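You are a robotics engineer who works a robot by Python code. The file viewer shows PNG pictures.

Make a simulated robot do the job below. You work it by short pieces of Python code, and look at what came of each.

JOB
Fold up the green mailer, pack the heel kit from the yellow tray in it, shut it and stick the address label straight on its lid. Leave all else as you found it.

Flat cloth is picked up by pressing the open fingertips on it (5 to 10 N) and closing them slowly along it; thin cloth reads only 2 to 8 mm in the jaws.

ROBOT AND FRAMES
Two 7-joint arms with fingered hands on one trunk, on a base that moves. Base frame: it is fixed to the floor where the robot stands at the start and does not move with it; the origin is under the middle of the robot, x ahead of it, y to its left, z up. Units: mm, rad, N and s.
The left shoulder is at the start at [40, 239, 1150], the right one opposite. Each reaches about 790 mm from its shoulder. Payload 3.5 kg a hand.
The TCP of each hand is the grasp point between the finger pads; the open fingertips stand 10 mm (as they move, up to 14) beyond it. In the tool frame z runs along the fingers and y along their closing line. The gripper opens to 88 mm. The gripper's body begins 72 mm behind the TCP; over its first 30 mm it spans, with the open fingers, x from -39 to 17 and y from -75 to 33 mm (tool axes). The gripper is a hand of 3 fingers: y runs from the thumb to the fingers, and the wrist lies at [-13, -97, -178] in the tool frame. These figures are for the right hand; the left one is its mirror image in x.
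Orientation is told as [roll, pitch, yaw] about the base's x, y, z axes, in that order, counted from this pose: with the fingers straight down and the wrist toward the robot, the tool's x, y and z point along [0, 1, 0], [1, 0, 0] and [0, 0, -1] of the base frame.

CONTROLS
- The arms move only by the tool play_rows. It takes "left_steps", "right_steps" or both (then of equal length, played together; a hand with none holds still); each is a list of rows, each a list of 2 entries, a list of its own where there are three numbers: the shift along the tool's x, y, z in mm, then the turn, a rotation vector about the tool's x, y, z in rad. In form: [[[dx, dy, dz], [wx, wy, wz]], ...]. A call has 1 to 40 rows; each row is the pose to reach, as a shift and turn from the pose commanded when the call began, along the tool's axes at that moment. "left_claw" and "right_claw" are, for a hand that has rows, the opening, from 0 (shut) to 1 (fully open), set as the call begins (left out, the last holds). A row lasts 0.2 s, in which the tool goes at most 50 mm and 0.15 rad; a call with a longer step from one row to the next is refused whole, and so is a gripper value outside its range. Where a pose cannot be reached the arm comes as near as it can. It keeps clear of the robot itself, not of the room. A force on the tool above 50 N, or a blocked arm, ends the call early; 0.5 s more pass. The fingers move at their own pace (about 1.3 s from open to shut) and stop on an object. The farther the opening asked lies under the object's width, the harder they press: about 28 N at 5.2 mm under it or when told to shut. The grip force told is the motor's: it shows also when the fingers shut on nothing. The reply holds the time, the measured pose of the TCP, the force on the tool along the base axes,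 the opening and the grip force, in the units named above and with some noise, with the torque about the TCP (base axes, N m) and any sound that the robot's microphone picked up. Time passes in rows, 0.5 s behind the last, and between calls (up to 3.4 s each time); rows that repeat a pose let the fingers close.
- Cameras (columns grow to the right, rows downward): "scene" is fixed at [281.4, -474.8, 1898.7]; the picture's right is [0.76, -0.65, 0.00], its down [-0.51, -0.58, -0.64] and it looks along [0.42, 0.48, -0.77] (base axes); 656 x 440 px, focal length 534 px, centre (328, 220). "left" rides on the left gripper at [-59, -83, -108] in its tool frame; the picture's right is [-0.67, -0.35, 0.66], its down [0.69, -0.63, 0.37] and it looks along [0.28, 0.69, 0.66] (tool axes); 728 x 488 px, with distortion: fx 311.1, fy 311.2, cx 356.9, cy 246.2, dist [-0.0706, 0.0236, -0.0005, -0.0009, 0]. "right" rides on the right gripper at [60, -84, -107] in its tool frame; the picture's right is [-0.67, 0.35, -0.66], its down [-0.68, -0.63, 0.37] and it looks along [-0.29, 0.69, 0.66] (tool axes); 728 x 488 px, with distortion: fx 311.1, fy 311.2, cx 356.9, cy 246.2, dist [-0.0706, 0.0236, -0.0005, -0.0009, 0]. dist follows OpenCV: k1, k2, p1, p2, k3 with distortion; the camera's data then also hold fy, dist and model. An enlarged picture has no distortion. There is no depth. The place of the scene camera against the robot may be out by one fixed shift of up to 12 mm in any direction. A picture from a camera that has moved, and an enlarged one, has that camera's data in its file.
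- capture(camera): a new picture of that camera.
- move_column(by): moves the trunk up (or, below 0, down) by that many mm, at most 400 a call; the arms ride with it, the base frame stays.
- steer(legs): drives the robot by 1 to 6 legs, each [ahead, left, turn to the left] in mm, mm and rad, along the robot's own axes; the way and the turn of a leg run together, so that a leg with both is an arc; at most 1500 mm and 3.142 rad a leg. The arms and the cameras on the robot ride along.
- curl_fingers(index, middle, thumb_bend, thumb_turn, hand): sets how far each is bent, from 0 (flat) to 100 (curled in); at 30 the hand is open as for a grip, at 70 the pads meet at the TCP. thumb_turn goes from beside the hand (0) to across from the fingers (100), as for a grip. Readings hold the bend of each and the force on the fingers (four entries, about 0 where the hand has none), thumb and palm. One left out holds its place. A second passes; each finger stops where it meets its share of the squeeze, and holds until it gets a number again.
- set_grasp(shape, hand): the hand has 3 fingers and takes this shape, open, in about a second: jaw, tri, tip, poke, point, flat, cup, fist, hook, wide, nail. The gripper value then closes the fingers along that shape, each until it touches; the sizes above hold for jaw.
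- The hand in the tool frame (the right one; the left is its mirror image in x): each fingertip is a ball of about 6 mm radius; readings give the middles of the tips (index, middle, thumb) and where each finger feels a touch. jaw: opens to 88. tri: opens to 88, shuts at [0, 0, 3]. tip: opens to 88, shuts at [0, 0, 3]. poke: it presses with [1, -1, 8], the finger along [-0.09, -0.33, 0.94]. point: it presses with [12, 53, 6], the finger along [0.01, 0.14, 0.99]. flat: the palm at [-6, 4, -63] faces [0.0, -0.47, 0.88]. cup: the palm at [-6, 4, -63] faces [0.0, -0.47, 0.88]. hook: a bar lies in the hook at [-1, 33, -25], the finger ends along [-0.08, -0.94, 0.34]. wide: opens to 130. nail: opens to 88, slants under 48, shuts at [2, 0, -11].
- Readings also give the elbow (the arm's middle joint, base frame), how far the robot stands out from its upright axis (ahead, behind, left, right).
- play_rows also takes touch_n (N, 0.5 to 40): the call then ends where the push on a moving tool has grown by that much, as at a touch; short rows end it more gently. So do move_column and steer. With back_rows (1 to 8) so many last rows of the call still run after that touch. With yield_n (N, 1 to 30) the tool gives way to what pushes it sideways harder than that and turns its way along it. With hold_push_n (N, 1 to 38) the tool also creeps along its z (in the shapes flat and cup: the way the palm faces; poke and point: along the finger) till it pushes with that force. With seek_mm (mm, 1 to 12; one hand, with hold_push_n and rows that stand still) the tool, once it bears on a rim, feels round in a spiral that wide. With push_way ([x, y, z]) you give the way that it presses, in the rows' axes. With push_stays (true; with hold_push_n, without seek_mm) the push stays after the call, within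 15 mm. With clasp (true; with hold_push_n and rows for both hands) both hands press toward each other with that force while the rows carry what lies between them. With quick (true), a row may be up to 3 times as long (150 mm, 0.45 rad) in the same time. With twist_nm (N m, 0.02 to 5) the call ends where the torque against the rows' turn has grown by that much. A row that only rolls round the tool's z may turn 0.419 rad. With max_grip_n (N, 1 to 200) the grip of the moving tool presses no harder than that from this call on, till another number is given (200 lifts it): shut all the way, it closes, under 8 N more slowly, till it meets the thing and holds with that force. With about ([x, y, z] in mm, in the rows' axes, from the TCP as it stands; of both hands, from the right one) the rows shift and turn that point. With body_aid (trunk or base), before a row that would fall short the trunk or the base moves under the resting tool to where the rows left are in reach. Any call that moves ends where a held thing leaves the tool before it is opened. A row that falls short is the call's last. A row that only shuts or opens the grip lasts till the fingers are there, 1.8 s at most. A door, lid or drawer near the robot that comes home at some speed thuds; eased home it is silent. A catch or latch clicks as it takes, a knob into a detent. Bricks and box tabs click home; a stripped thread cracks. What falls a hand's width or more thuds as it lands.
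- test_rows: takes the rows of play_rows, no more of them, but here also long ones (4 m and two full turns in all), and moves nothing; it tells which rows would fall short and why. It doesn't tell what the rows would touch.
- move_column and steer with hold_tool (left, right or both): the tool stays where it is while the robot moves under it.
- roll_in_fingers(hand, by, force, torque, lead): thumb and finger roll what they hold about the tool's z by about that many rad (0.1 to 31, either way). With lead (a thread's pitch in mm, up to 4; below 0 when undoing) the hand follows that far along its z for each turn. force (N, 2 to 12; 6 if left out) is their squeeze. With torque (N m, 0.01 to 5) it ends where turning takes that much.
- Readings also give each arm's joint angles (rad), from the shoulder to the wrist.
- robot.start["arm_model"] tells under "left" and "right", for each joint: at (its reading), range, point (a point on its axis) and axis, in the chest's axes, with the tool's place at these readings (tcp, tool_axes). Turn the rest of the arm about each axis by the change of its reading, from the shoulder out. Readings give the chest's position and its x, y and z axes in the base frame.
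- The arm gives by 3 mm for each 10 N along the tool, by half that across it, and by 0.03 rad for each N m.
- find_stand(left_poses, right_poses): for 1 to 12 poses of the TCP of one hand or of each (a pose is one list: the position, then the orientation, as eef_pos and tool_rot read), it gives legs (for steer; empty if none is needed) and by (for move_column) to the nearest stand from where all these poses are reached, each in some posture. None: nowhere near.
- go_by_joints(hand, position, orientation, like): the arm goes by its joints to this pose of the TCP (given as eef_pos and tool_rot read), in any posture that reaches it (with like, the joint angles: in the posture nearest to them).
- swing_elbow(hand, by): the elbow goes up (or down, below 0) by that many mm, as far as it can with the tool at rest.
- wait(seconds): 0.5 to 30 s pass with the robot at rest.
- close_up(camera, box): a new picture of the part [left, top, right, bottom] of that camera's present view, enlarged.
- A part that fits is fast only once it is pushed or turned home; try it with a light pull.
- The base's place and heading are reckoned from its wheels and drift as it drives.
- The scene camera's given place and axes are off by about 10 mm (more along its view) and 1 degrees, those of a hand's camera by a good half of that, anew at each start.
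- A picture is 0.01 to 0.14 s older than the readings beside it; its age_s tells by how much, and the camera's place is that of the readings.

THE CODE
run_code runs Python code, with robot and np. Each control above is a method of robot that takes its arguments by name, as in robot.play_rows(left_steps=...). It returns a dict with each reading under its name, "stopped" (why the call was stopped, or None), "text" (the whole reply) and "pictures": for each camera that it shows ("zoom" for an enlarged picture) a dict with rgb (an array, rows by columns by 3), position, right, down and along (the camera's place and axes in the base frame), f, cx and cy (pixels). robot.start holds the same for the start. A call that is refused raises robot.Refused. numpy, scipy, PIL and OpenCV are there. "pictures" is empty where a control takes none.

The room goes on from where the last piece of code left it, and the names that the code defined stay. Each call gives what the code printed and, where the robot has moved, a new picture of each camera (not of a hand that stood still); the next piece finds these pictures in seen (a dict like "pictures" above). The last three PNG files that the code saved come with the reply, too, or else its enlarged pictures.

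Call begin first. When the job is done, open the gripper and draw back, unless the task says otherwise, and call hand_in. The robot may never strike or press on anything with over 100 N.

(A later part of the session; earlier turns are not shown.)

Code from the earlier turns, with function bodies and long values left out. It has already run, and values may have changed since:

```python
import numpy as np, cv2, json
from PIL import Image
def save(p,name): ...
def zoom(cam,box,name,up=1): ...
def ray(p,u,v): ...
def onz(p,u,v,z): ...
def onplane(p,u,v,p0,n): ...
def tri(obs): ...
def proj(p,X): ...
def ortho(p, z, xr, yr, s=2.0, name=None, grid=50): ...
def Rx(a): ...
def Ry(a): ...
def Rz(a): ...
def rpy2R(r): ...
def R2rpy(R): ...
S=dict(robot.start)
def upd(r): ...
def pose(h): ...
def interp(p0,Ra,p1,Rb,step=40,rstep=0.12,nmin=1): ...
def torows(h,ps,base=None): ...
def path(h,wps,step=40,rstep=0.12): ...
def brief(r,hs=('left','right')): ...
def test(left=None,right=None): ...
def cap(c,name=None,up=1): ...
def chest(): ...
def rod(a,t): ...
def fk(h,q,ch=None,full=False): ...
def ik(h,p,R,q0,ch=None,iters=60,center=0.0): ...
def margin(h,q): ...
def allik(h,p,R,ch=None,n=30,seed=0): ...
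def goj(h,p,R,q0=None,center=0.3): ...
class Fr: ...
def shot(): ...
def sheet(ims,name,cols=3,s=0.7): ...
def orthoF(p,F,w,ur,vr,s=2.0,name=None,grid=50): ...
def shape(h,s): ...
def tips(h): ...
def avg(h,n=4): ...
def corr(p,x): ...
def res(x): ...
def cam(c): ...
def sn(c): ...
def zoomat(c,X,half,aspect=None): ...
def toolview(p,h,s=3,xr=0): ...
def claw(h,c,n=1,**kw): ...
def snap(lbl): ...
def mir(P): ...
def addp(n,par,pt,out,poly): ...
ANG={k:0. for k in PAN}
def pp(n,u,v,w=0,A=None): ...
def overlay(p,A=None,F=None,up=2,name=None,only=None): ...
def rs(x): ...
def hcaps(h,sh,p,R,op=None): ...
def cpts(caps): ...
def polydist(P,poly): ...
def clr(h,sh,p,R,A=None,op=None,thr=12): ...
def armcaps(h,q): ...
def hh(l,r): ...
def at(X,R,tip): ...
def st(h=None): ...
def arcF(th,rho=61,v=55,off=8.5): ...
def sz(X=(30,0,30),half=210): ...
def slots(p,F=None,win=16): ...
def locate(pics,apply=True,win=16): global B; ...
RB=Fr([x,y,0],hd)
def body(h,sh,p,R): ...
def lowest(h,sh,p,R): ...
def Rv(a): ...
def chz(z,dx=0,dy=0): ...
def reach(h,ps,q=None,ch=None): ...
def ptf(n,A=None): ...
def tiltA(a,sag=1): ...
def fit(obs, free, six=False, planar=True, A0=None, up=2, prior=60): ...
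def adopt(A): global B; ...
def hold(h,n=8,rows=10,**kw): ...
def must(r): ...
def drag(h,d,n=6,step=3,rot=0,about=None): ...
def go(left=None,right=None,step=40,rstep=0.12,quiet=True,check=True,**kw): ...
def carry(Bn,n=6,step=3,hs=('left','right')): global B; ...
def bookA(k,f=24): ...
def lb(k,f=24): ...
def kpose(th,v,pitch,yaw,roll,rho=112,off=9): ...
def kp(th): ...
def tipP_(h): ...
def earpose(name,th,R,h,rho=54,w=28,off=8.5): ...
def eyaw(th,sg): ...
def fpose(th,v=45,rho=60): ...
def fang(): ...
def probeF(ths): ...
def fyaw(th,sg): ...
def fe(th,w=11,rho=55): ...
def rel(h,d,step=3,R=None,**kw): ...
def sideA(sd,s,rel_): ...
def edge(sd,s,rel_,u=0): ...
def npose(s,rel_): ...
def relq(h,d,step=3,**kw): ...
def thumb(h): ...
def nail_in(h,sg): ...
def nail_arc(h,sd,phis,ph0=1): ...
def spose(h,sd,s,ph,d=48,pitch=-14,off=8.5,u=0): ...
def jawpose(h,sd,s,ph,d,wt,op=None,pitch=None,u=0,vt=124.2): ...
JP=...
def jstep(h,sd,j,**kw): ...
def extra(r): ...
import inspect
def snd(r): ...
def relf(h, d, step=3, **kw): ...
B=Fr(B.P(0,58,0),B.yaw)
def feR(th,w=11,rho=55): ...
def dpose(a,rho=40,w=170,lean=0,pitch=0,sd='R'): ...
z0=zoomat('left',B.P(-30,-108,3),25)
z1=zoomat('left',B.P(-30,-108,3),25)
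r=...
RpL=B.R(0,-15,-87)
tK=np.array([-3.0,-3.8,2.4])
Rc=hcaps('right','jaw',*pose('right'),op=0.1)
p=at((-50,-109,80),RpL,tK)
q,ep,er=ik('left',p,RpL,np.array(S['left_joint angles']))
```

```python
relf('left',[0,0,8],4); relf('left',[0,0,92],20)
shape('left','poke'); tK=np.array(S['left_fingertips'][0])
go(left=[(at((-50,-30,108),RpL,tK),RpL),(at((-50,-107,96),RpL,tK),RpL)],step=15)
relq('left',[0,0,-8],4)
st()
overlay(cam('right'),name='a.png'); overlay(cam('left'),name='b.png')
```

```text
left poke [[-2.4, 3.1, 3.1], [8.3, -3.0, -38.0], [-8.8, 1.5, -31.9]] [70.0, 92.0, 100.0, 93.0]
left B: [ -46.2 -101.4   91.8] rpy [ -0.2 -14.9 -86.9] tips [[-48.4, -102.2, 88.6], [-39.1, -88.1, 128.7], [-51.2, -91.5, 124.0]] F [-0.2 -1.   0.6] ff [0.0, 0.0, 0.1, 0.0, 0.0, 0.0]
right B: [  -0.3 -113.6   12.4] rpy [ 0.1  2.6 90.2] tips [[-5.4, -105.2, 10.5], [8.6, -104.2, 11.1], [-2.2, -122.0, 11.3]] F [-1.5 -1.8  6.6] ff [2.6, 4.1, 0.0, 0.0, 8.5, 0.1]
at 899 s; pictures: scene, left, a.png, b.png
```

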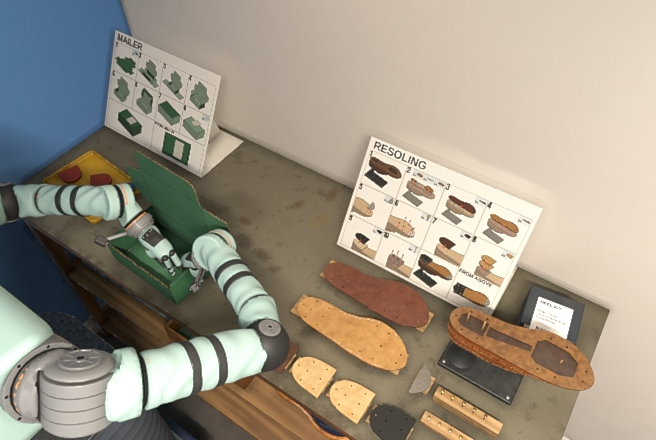

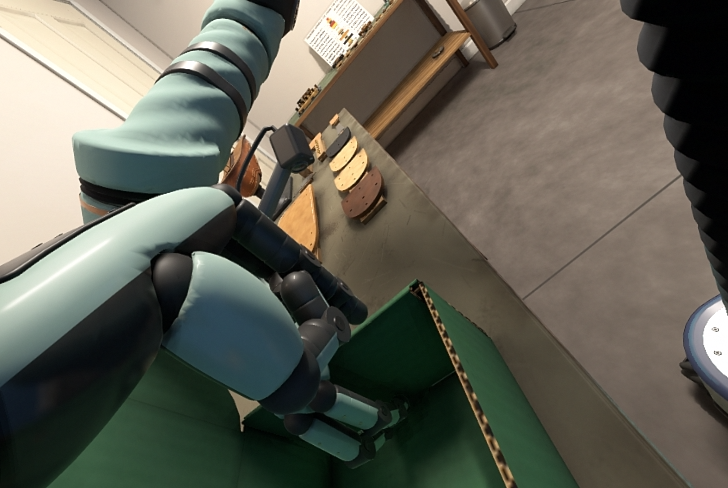

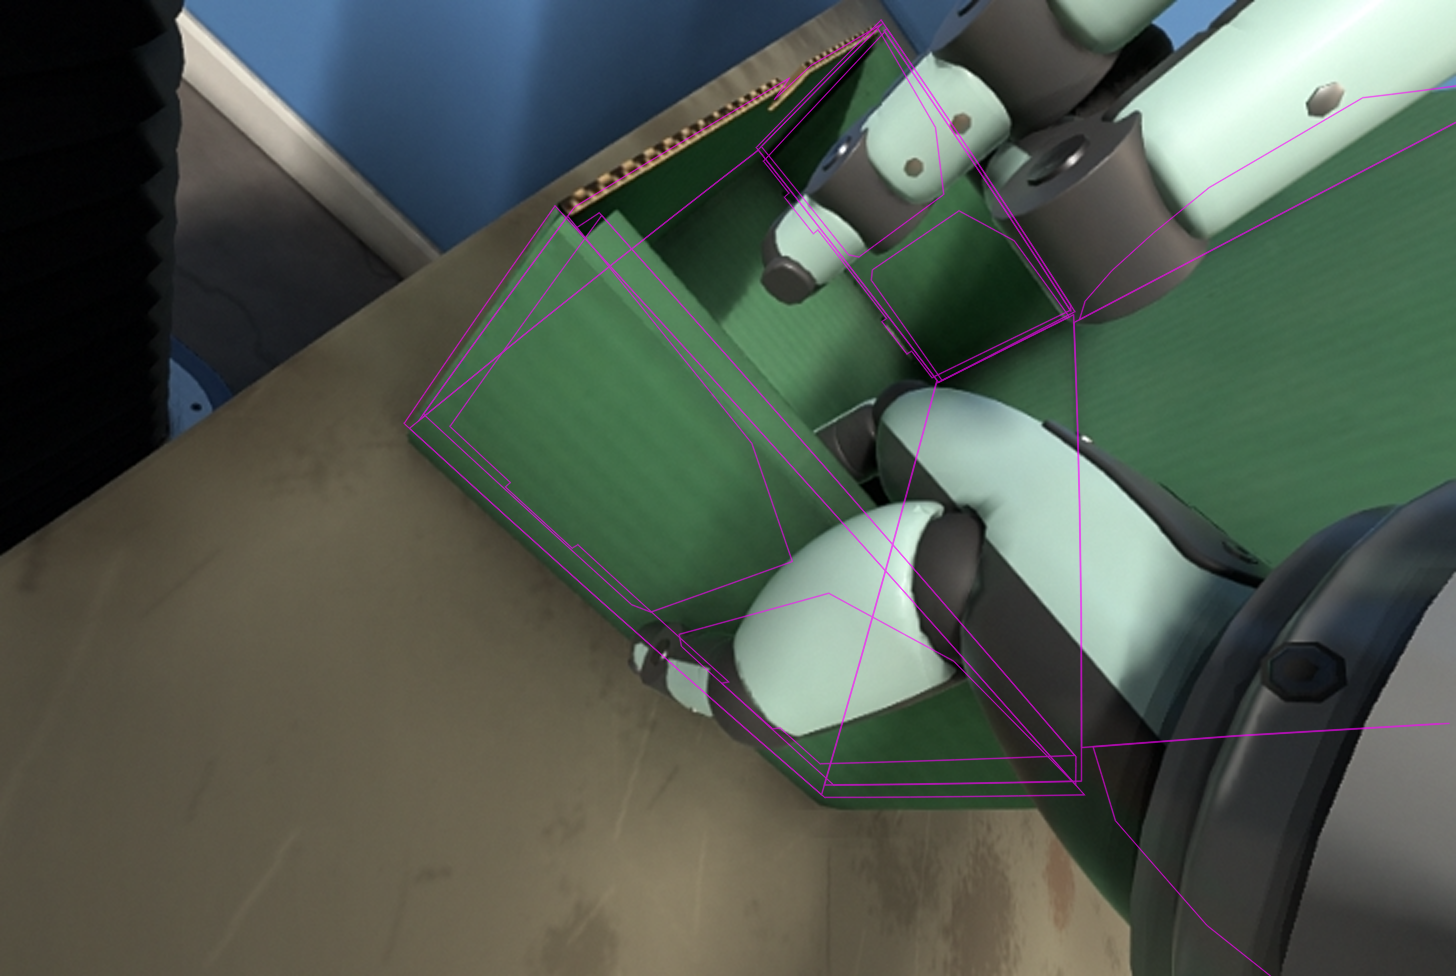

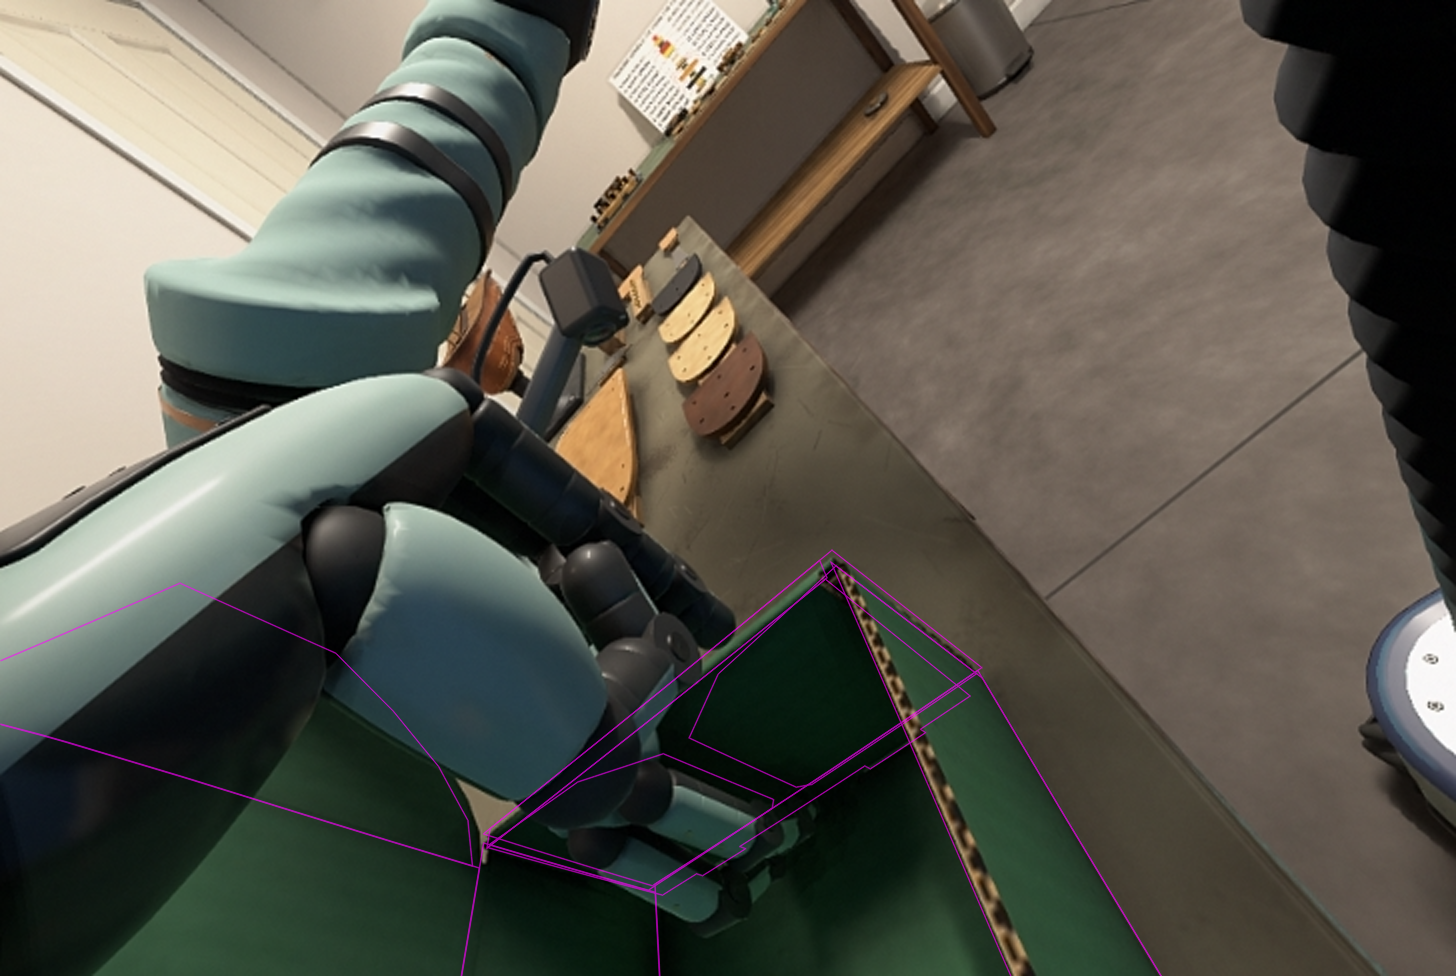

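```python
relq('left',[0,-8,0],4); st('left')
heard=None
for i in range(18):
    r=relq('left',[0,0,-1.5],1.5)
    f=np.array(S['left_force'])@B.Q
    print(B.inv(tips('left')[0]),f,np.array(S['right_force'])@B.Q,S['right_opening'],snd(r))
    if r.get('heard'): heard=r['heard']
    if f[2]>19 or heard or B.inv(tips('left')[0])[2]<72: break
overlay(cam('right'),name='a.png')
```

```text
left B: [ -47.3 -111.5   92.9] rpy [ -0.3 -14.9 -86.9] tips [[-49.6, -112.3, 89.7], [-40.2, -98.2, 129.8], [-52.3, -101.6, 125.1]] F [-0.3 -0.2 -0.5] ff [0.0, 0.0, 0.0, 0.0, 0.0, 0.0]
[ -49.6 -111.4   87.9] [-0.5  0.7 -0.7] [-0.7 -2.3  6.9] 13.1 
[ -49.2 -112.    87.3] [-0.2 -0.1 -0.1] [-0.6 -0.8  5.9] 13.1 
[ -49.9 -111.1   85.2] [-0.5 -0.5 -0.2] [ 0.2 -2.3  6.1] 13.1 
[ -49.6 -112.2   83.8] [0.1 0.6 0.2] [-0.2 -0.9  5.8] 13.1 
[ -49.8 -113.    81.5] [ 0.1 -0.6  0.1] [-0.5 -1.7  6.4] 13.1 
[ -49.7 -111.4   80.1] [ 0.9 -0.2  0.5] [-0.5 -1.   6.3] 13.1 
[ -50.6 -111.2   78.5] [0.3 0.3 0.5] [-1.1 -2.3  6.6] 13.1 
[ -49.  -112.9   79.5] [0.3 0.  0.8] [-0.7 -2.   6.2] 13.1 
[ -48.6 -114.4   77.4] [ 0.8 -1.   0.8] [-0.1 -1.   6.2] 13.1 
[ -48.7 -115.    76.4] [ 0.8 -2.9  4.7] [ 0.5 -0.2  5.6] 13.2 
[ -49.9 -114.6   75.2] [ 0.9 -4.   7.6] [-0.2 -1.5  5.9] 13.3 
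[ -50.3 -114.7   74.8] [ 1.1 -5.3  9.2] [ 0.8 -2.2  5.8] 13.3 
[ -48.4 -114.5   76.4] [-0.2 -3.3  9.8] [ 0.4 -1.   5.9] 13.3 
[ -48.  -113.6   75. ] [-0.2 -4.7 14.7] [-0.2 -1.3  4.9] 13.3 
[ -47.8 -113.6   74.7] [ 0.3 -5.3 17.8] [ 1.1 -1.5  4.7] 13.2 
[ -47.9 -113.7   74.5] [ 0.1 -6.  19.2] [ 0.7 -0.4  5.8] 13.2
at 909 s; pictures: scene, left, a.png
```

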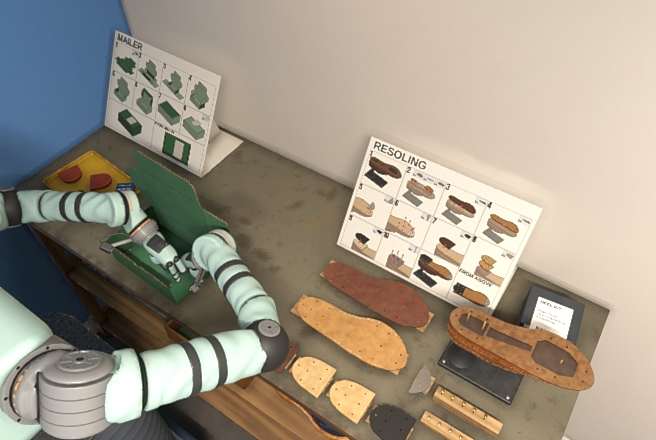

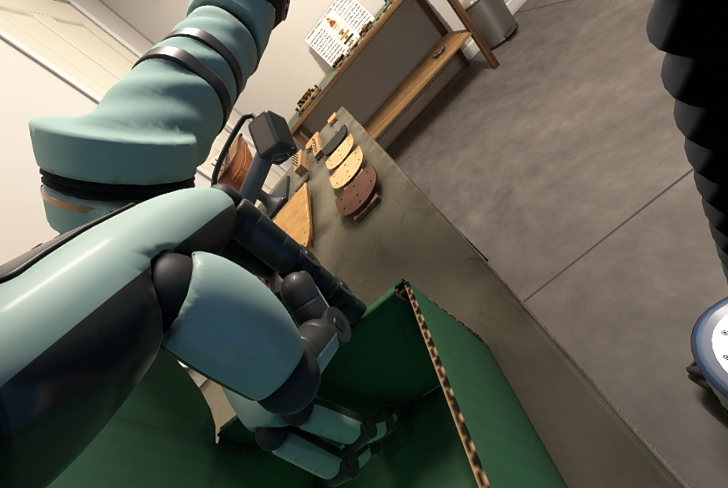

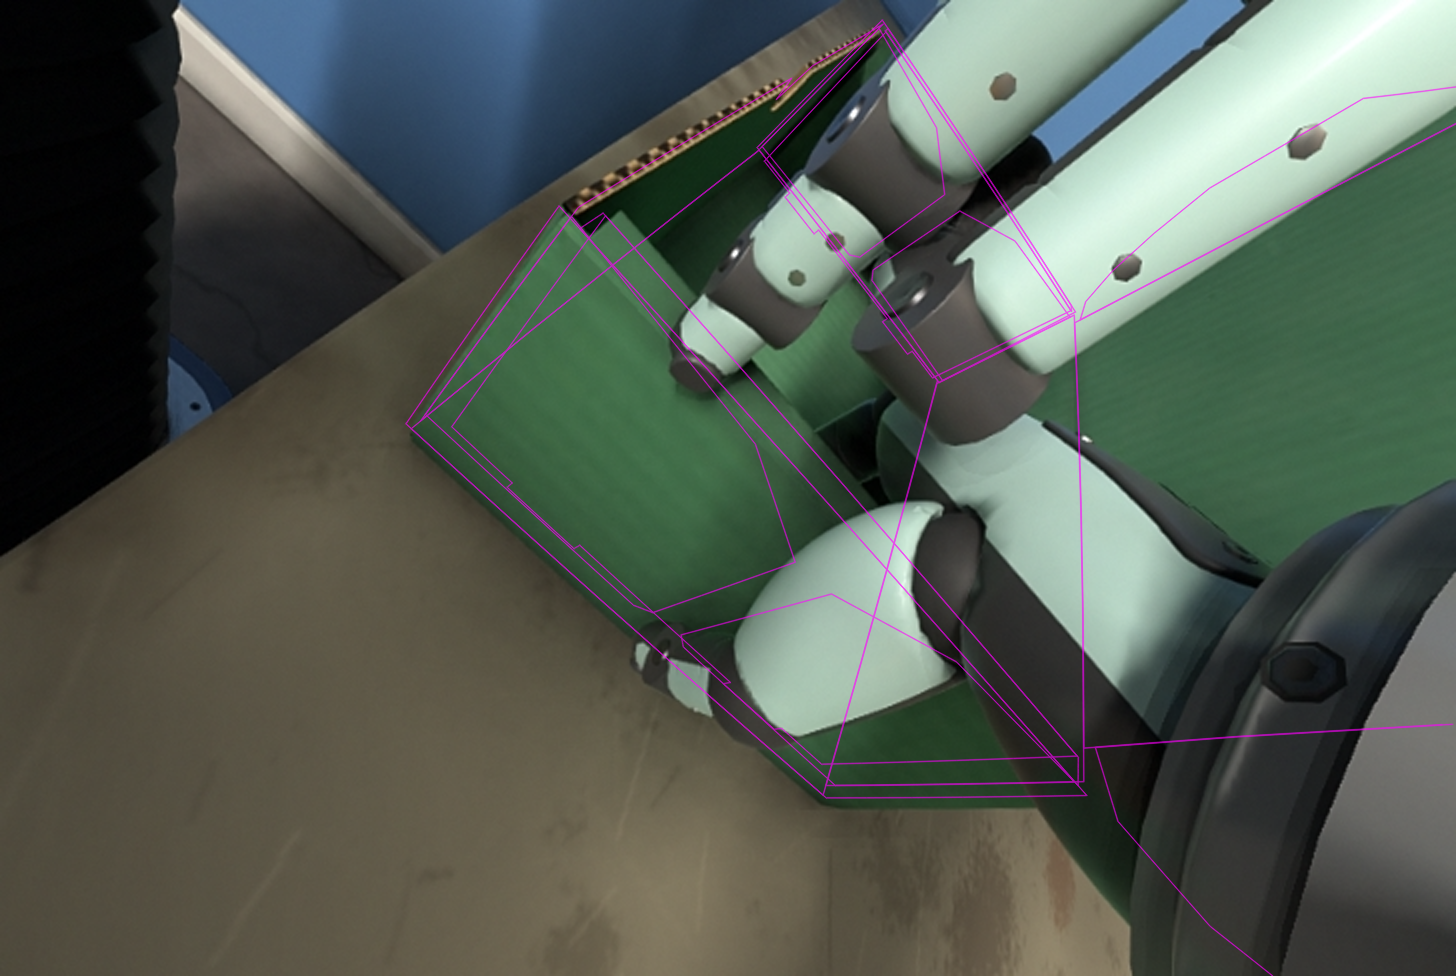

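```python
relf('left',[0,0,17],4); t=B.inv(tips('left')[0]); print(t)
relq('left',[0,-106.5-t[1],83-t[2]],3); st('left')
heard=None
for i in range(14):
    r=relq('left',[0,0,-1.5],1.5)
    f=np.array(S['left_force'])@B.Q
    print(B.inv(tips('left')[0]),f,np.array(S['right_force'])@B.Q,S['right_opening'],snd(r))
    if r.get('heard'): heard=r['heard']
    if f[2]>19 or heard or B.inv(tips('left')[0])[2]<72: break
overlay(cam('right'),name='a.png')
Image.fromarray(zoomat('left',B.P(-35,-108,3),30)['rgb']).save('b.png')
```

```text
[ -48.7 -109.    84.4]
left B: [ -47.8 -108.9   84.3] rpy [ -0.3 -14.8 -86.9] tips [[-49.8, -109.0, 81.7], [-40.6, -95.7, 121.2], [-53.0, -97.2, 116.5]] F [-0.  -0.5  0.2] ff [0.0, 0.0, 0.0, 0.0, 0.1, 0.0]
[ -49.5 -108.6   80.5] [ 0.3 -0.8 -0.5] [-0.5 -0.9  5. ] 13.3 
[ -49.3 -107.1   78.8] [-0.4  0.1  0.3] [-1.3 -1.4  4.8] 13.3 
[ -48.3 -109.2   80.7] [ 0.1 -0.6  1.6] [-1.  -1.3  4.6] 12.3 
[ -49.2 -108.1   78.8] [ 0.  -0.3  5. ] [-0.1  0.2  5. ] 12.0 
[ -49.4 -107.6   78.4] [-0.2 -0.5  8.2] [ 0.3 -1.   4.9] 11.9 
[ -48.5 -108.9   77.5] [-0.5  0.4 10. ] [ 0.1 -0.3  4.7] 11.9 
[ -48.2 -108.9   77.2] [ 0.2  1.  11.2] [-0.3 -1.8  5.8] 11.9 
[ -48.9 -109.2   76.7] [ 1.  -0.4 14. ] [ 0.6 -0.   4.7] 11.9 
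[ -48.5 -109.4   76.3] [-0.1  0.3 15.7] [-0.1 -1.7  4.3] 11.7 
[ -48.  -111.    76.1] [ 0.5  0.7 19.3] [-0.8 -0.5  3.6] 11.7
at 917 s; pictures: scene, left, a.png, b.png
```

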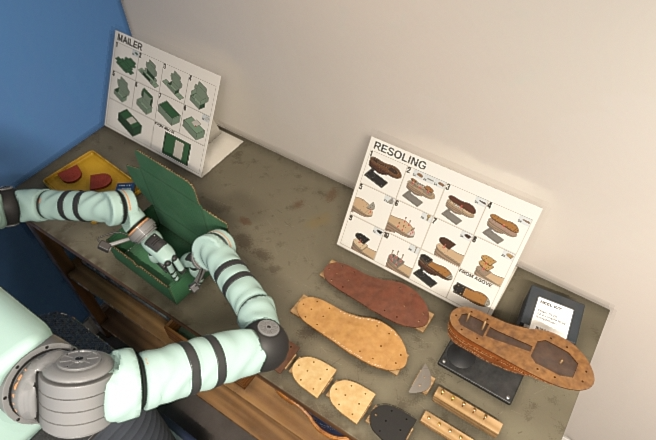

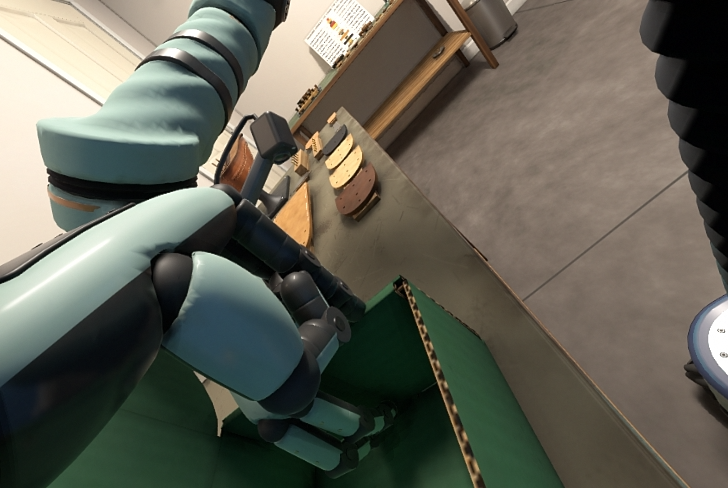

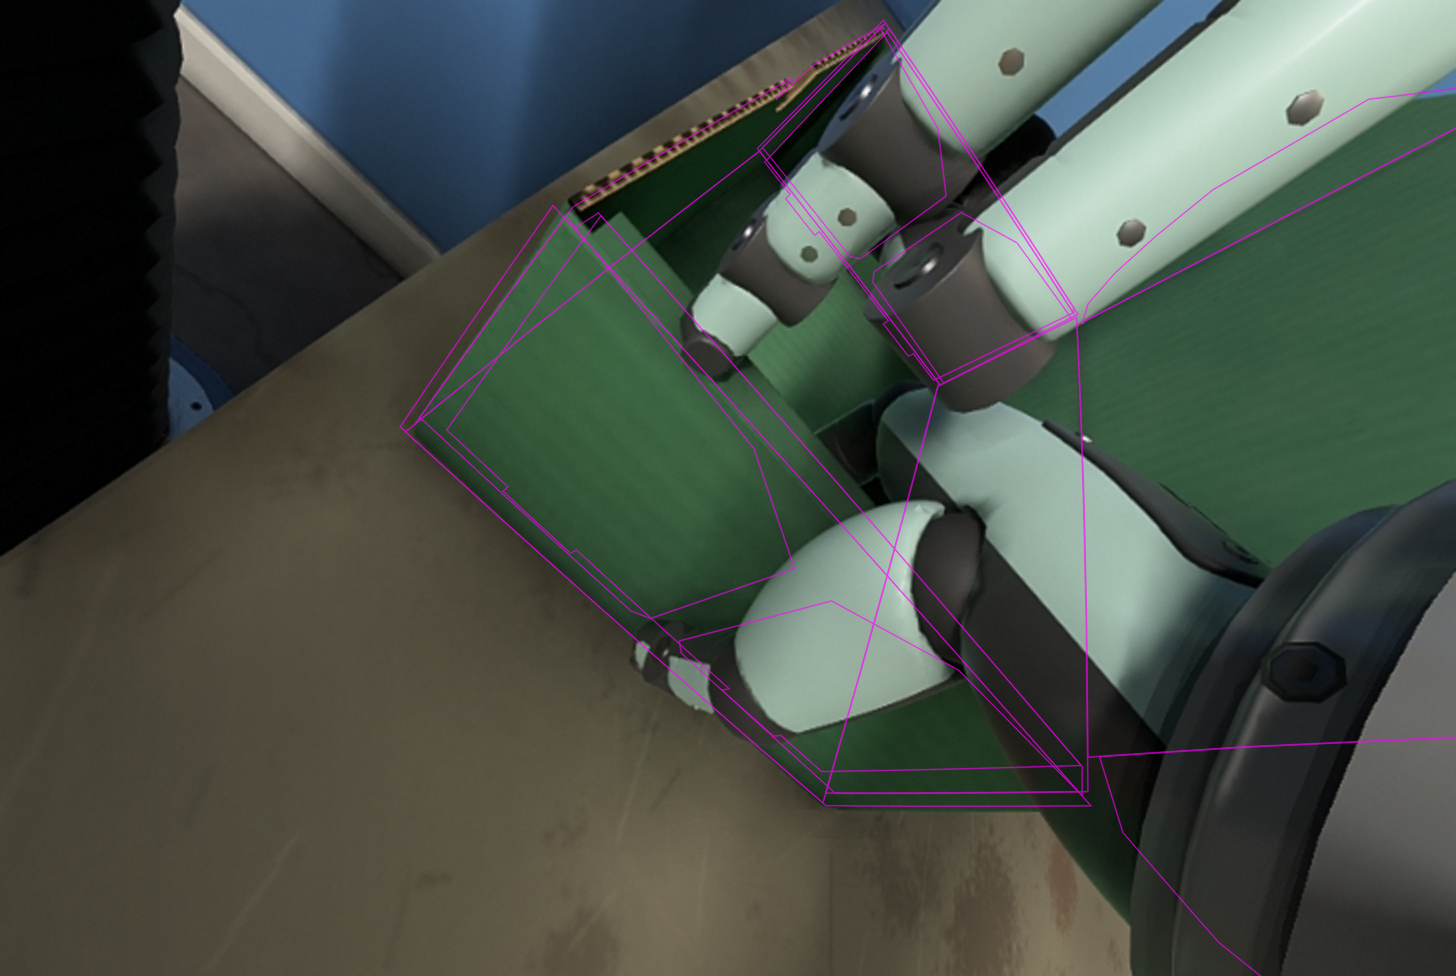

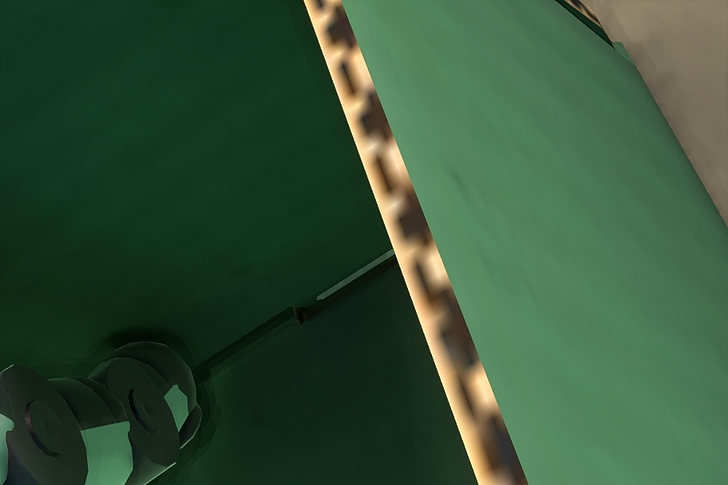

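```python
r=claw('right',0,n=4,max_grip_n=4); print(snd(r),S['right_opening']); st()
z0=zoomat('left',B.P(-30,-108,3),22)
if not r.get('heard'):
    r=claw('right',0.2,n=4); print(snd(r),S['right_opening']); st()
z1=zoomat('left',B.P(-30,-108,3),22)
g=lambda im:(255*(im/255.)**0.6).astype(np.uint8)
Image.fromarray(g(np.vstack([z0['rgb'],z1['rgb']]))).save('a.png')
```

```text
heard: click, click 13.1
left B: [ -47.6 -107.8   77.3] rpy [ -0.2 -15.4 -86.8] tips [[-48.5, -111.3, 74.6], [-40.5, -94.3, 114.1], [-53.0, -95.8, 109.4]] F [-1.2  1.7 18.2] ff [17.5, 0.0, 0.0, 0.1, 0.1, 0.1]
right B: [  -1.2 -112.3   10.6] rpy [ 0.   2.7 90.2] tips [[-5.0, -101.1, 8.1], [8.1, -102.1, 8.7], [-0.9, -121.6, 10.8]] F [-0.8 -0.3  1.8] ff [0.8, 1.1, 0.1, 0.0, 2.4, 0.0]
at 919 s; pictures: scene, a.png
```

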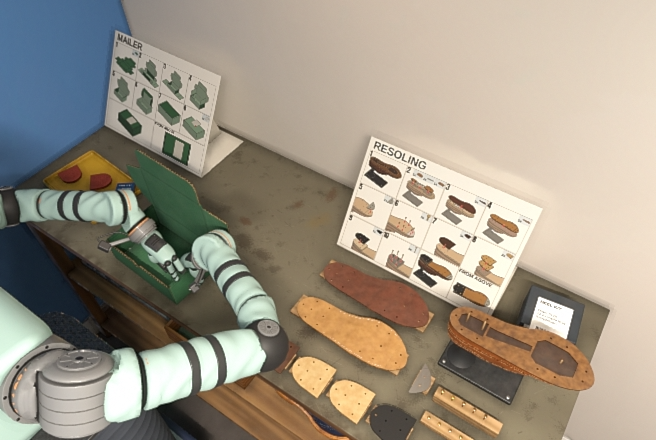

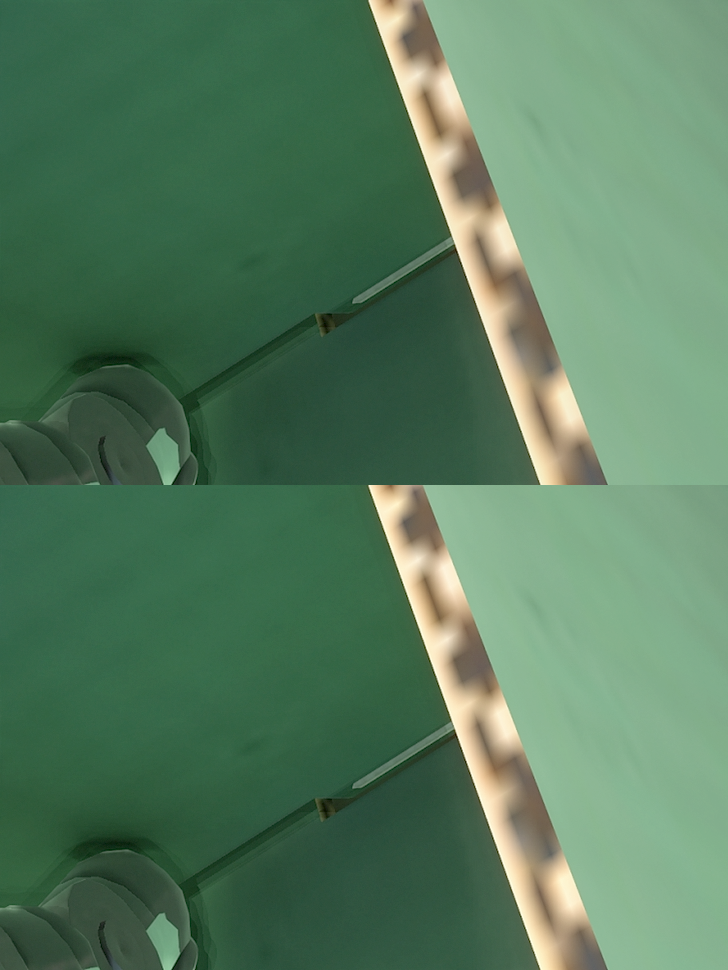

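```python
relf('left',[0,0,30],4)
go(left=[(at((-40,-30,125),RpL,tK),RpL),(at((-25,90,140),RpL,tK),RpL)],step=25)
relf('right',[0,0,3],3)
r=claw('right',0.4,n=3,max_grip_n=28); print(snd(r))
relf('right',[0,0,95],12)
go(right=[(B.P(-20,-190,150),B.R(0,-5,85))],step=25)
pr=cam('right'); pl=cam('left')
overlay(pr,name='a.png'); overlay(pl,name='b.png'); overlay(sz((20,180,30),260),name='c.png')
```

```text
at 929 s; pictures: scene, right, left, a.png, b.png, c.png
```

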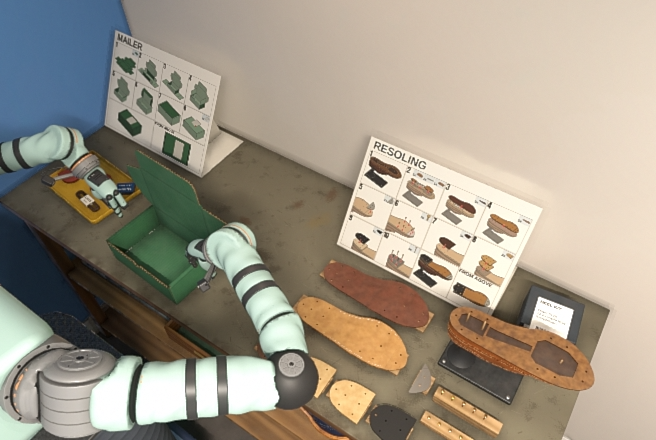

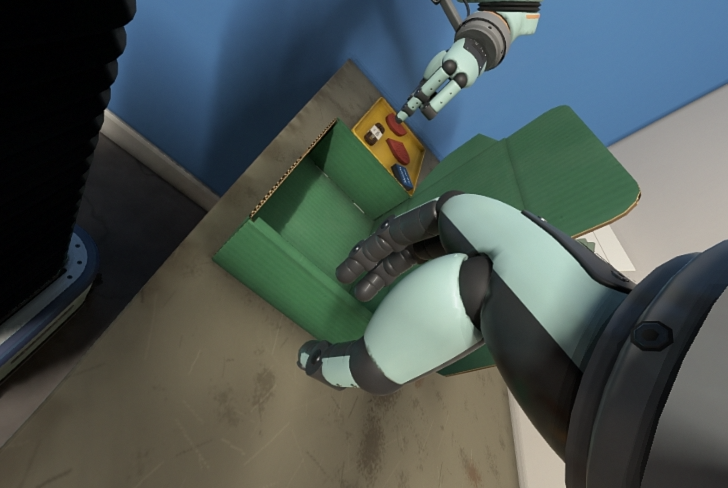

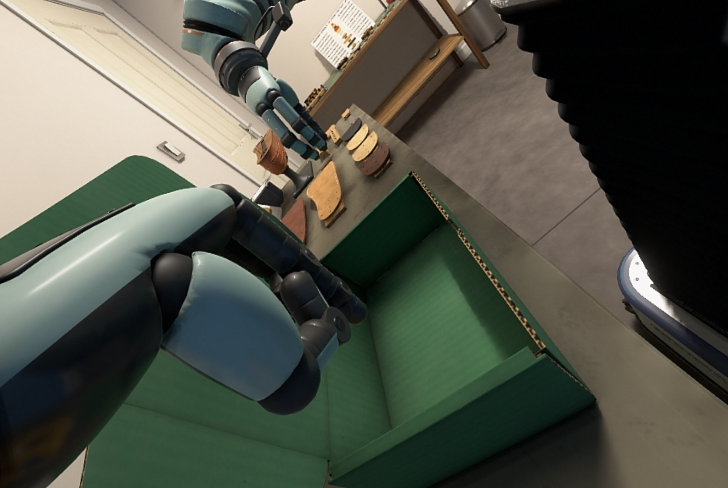

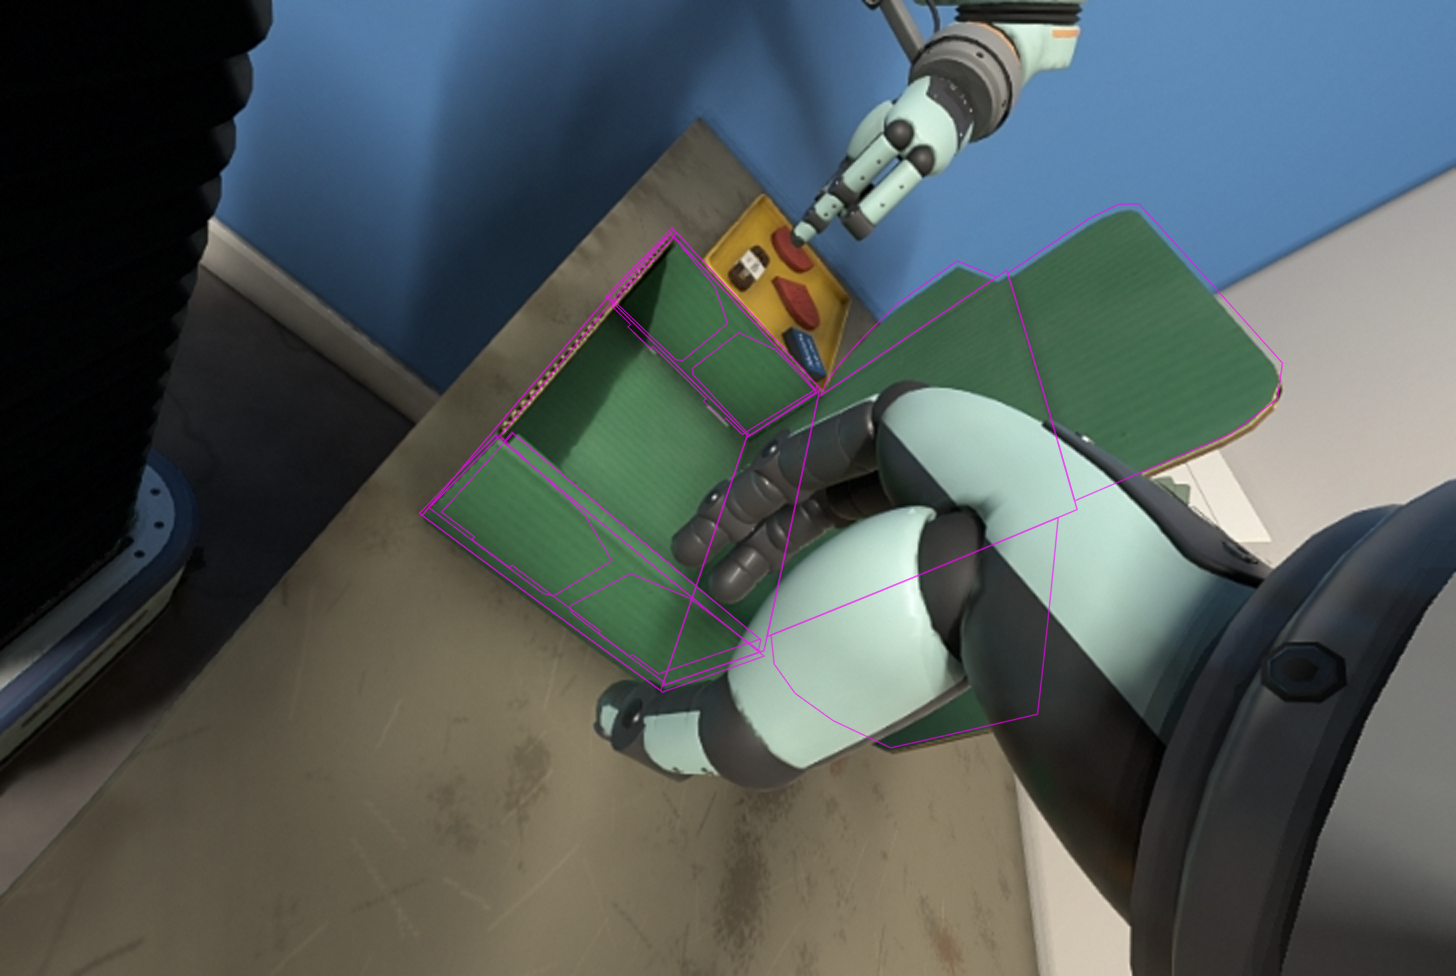

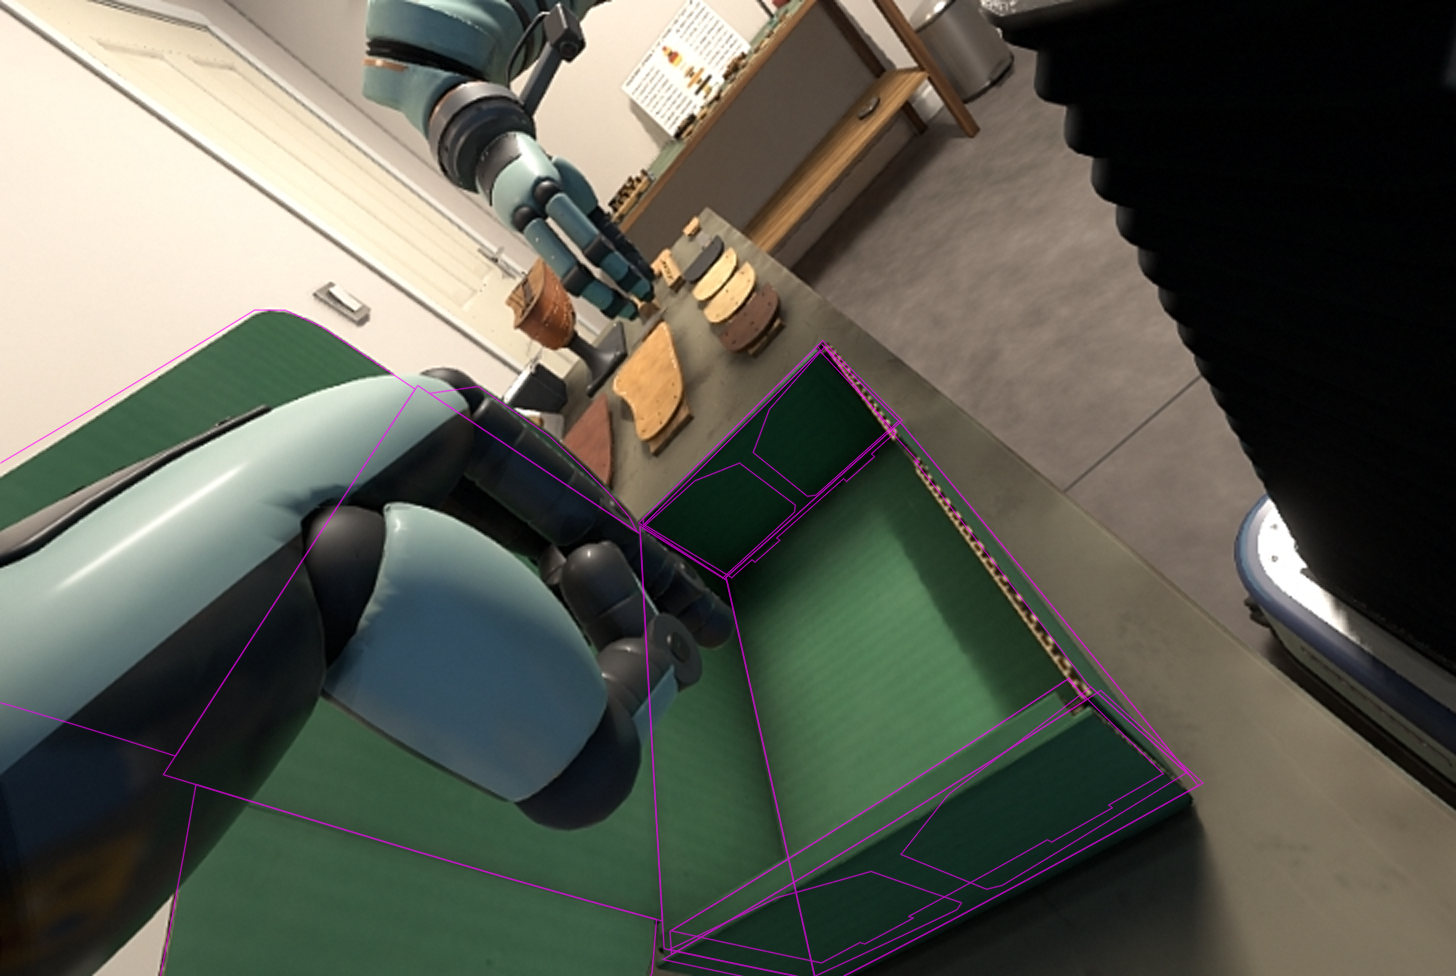

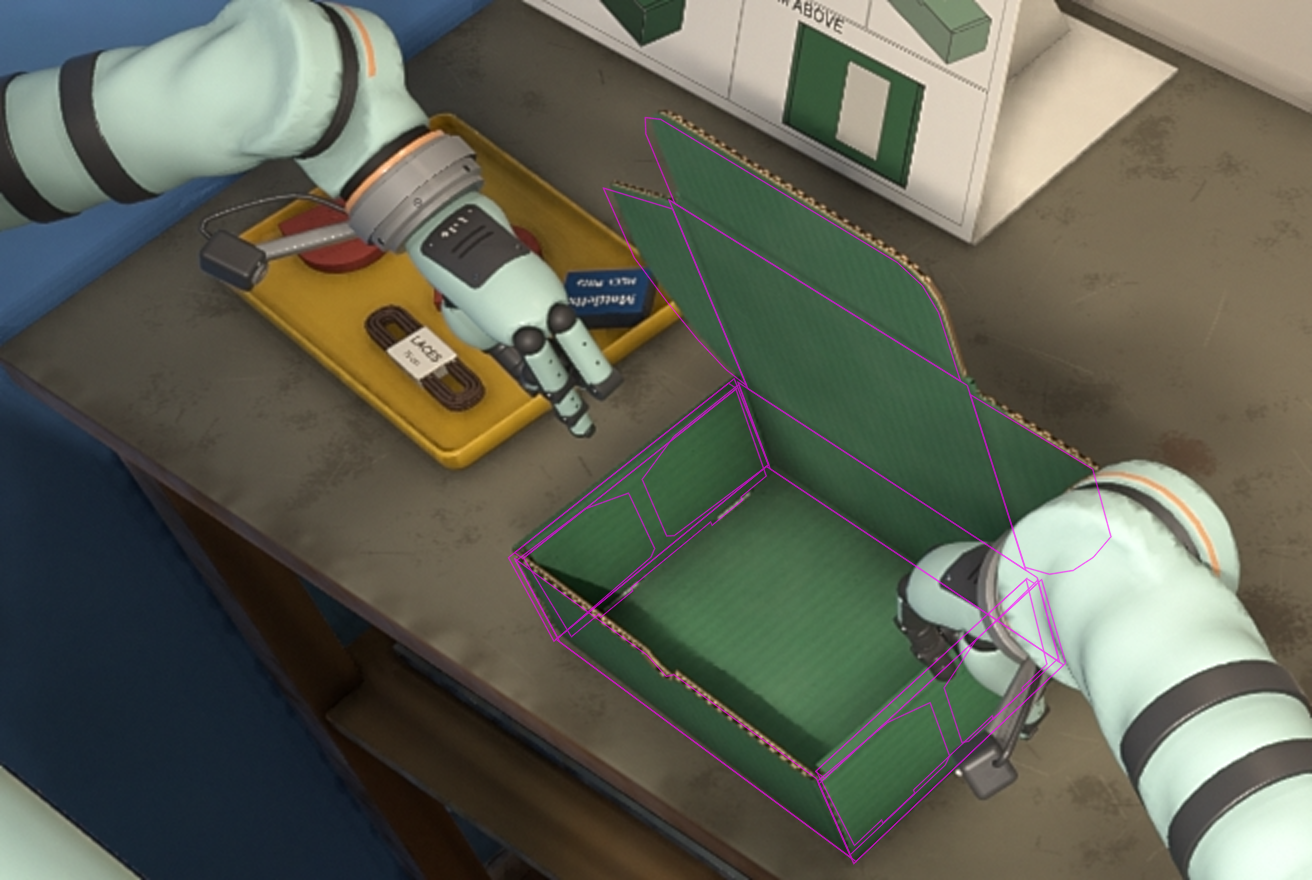

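```python
ps_=sz((20,180,30),260)
A=fit([(ps_,'F',(-147,112.5),(524,558)),(ps_,'F',(-147,-112.5),(816,775)),(pl,'F',(-147,-112.5),(822,349)),(pl,'F',(-147,112.5),(1087,704)),(pr,'F',(-147,-112.5),(503,435)),(ps_,'tuck',(358.5,80),(668,112)),(ps_,'dL',(262,168),(613,184)),(pl,'SL',(-75.5,115.5),(1191,797)),(ps_,'SR',(-75.5,-115.5),(853,860))],['lid'])
adopt(A)
shape('left','jaw')
for yaw in (-45,-20,0,20):
    p=B.P(-20,330,130); R=B.R(0,0,yaw); q,ep,er=ik('left',p,R,np.array(S['left_joint angles'])); print(yaw,round(ep,1),q.round(2),body('left','jaw',p,R))
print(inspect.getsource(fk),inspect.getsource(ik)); print(RB.inv(B.o),RB.inv(S['left_elbow']),S['stands out'])
```

```text
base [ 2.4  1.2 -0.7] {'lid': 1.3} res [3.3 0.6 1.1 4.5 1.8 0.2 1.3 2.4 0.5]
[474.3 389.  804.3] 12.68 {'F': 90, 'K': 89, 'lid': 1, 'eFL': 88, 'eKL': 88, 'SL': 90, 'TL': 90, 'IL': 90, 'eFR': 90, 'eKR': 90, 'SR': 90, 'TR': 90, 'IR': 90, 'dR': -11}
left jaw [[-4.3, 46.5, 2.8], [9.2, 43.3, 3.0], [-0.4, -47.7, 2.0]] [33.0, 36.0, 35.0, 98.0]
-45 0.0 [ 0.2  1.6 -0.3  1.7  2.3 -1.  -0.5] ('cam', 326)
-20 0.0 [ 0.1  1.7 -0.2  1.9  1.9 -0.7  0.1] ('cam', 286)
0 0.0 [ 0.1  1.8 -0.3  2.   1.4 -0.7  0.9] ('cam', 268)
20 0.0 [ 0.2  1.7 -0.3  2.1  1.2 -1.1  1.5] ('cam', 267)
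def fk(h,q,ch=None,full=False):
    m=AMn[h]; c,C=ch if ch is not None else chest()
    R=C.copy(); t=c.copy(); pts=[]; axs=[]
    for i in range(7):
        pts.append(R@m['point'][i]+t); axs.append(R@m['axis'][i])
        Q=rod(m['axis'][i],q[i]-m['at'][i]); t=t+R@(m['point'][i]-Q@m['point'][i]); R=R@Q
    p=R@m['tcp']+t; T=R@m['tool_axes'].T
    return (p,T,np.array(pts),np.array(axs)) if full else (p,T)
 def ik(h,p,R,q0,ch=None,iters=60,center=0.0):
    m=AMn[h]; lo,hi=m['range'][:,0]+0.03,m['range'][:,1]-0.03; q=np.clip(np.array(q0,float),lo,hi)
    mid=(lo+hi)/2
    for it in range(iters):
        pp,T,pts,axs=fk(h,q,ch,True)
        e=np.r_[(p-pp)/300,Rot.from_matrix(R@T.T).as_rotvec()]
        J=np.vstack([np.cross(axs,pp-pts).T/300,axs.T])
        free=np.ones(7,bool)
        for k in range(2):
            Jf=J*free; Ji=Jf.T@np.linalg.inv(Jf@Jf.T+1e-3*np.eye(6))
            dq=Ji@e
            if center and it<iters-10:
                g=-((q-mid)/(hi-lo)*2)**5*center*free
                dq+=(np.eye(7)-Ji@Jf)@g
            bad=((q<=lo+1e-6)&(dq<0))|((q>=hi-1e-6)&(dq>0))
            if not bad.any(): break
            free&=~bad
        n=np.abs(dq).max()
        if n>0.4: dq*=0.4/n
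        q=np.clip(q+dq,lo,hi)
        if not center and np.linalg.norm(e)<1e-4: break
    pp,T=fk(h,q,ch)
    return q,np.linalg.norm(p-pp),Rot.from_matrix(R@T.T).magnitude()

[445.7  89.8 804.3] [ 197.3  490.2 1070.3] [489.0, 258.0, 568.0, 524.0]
at 931 s; pictures: scene, left, 1099_zoom.png
```

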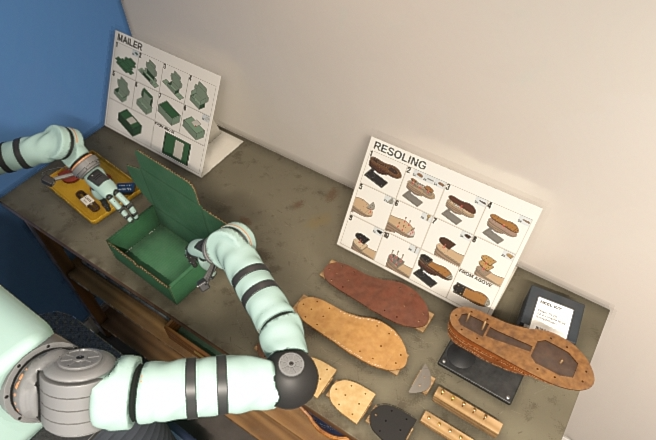

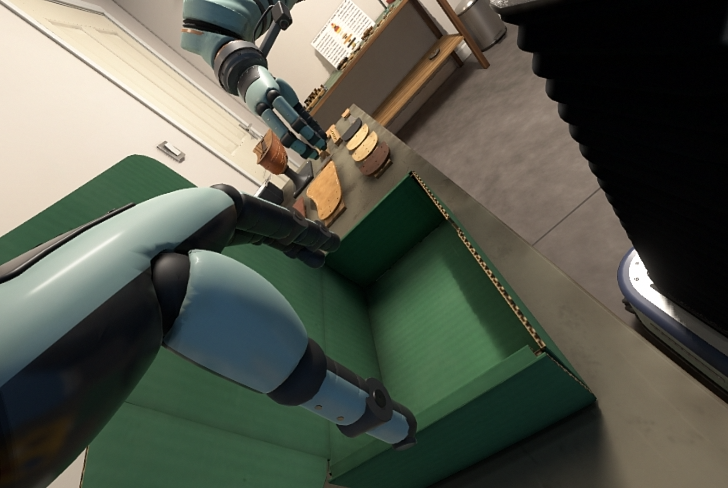

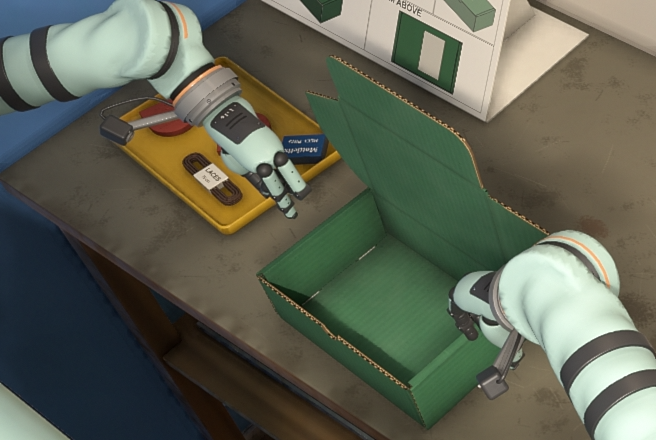

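```python
go(left=[(B.P(-30,200,135),B.R(0,-5,-40)),(B.P(-10,300,120),B.R(0,0,10))],step=25)
print(S['stands out'],S['left_joint angles'],RB.inv(S['left_elbow']))
pl=cam('left'); zl=zoomat('left',B.P(65,375,5),130); zs=sz((65,375,5),130)
orthoF(zl,B,10,(-40,180),(230,530),s=3.5,name='a.png',grid=25); orthoF(zs,B,10,(-40,180),(230,530),s=3.5,name='b.png',grid=25)
Image.fromarray(cv2.resize(zl['rgb'],None,fx=2,fy=2,interpolation=cv2.INTER_CUBIC)).save('c.png')
```

```text
[510.0, 258.0, 606.0, 523.0] [0.337, 1.625, -0.442, 2.133, 1.22, -1.08, 1.328] [ 113.2  532.8 1171.9]
at 938 s; pictures: scene, left, a.png, b.png, c.png
```

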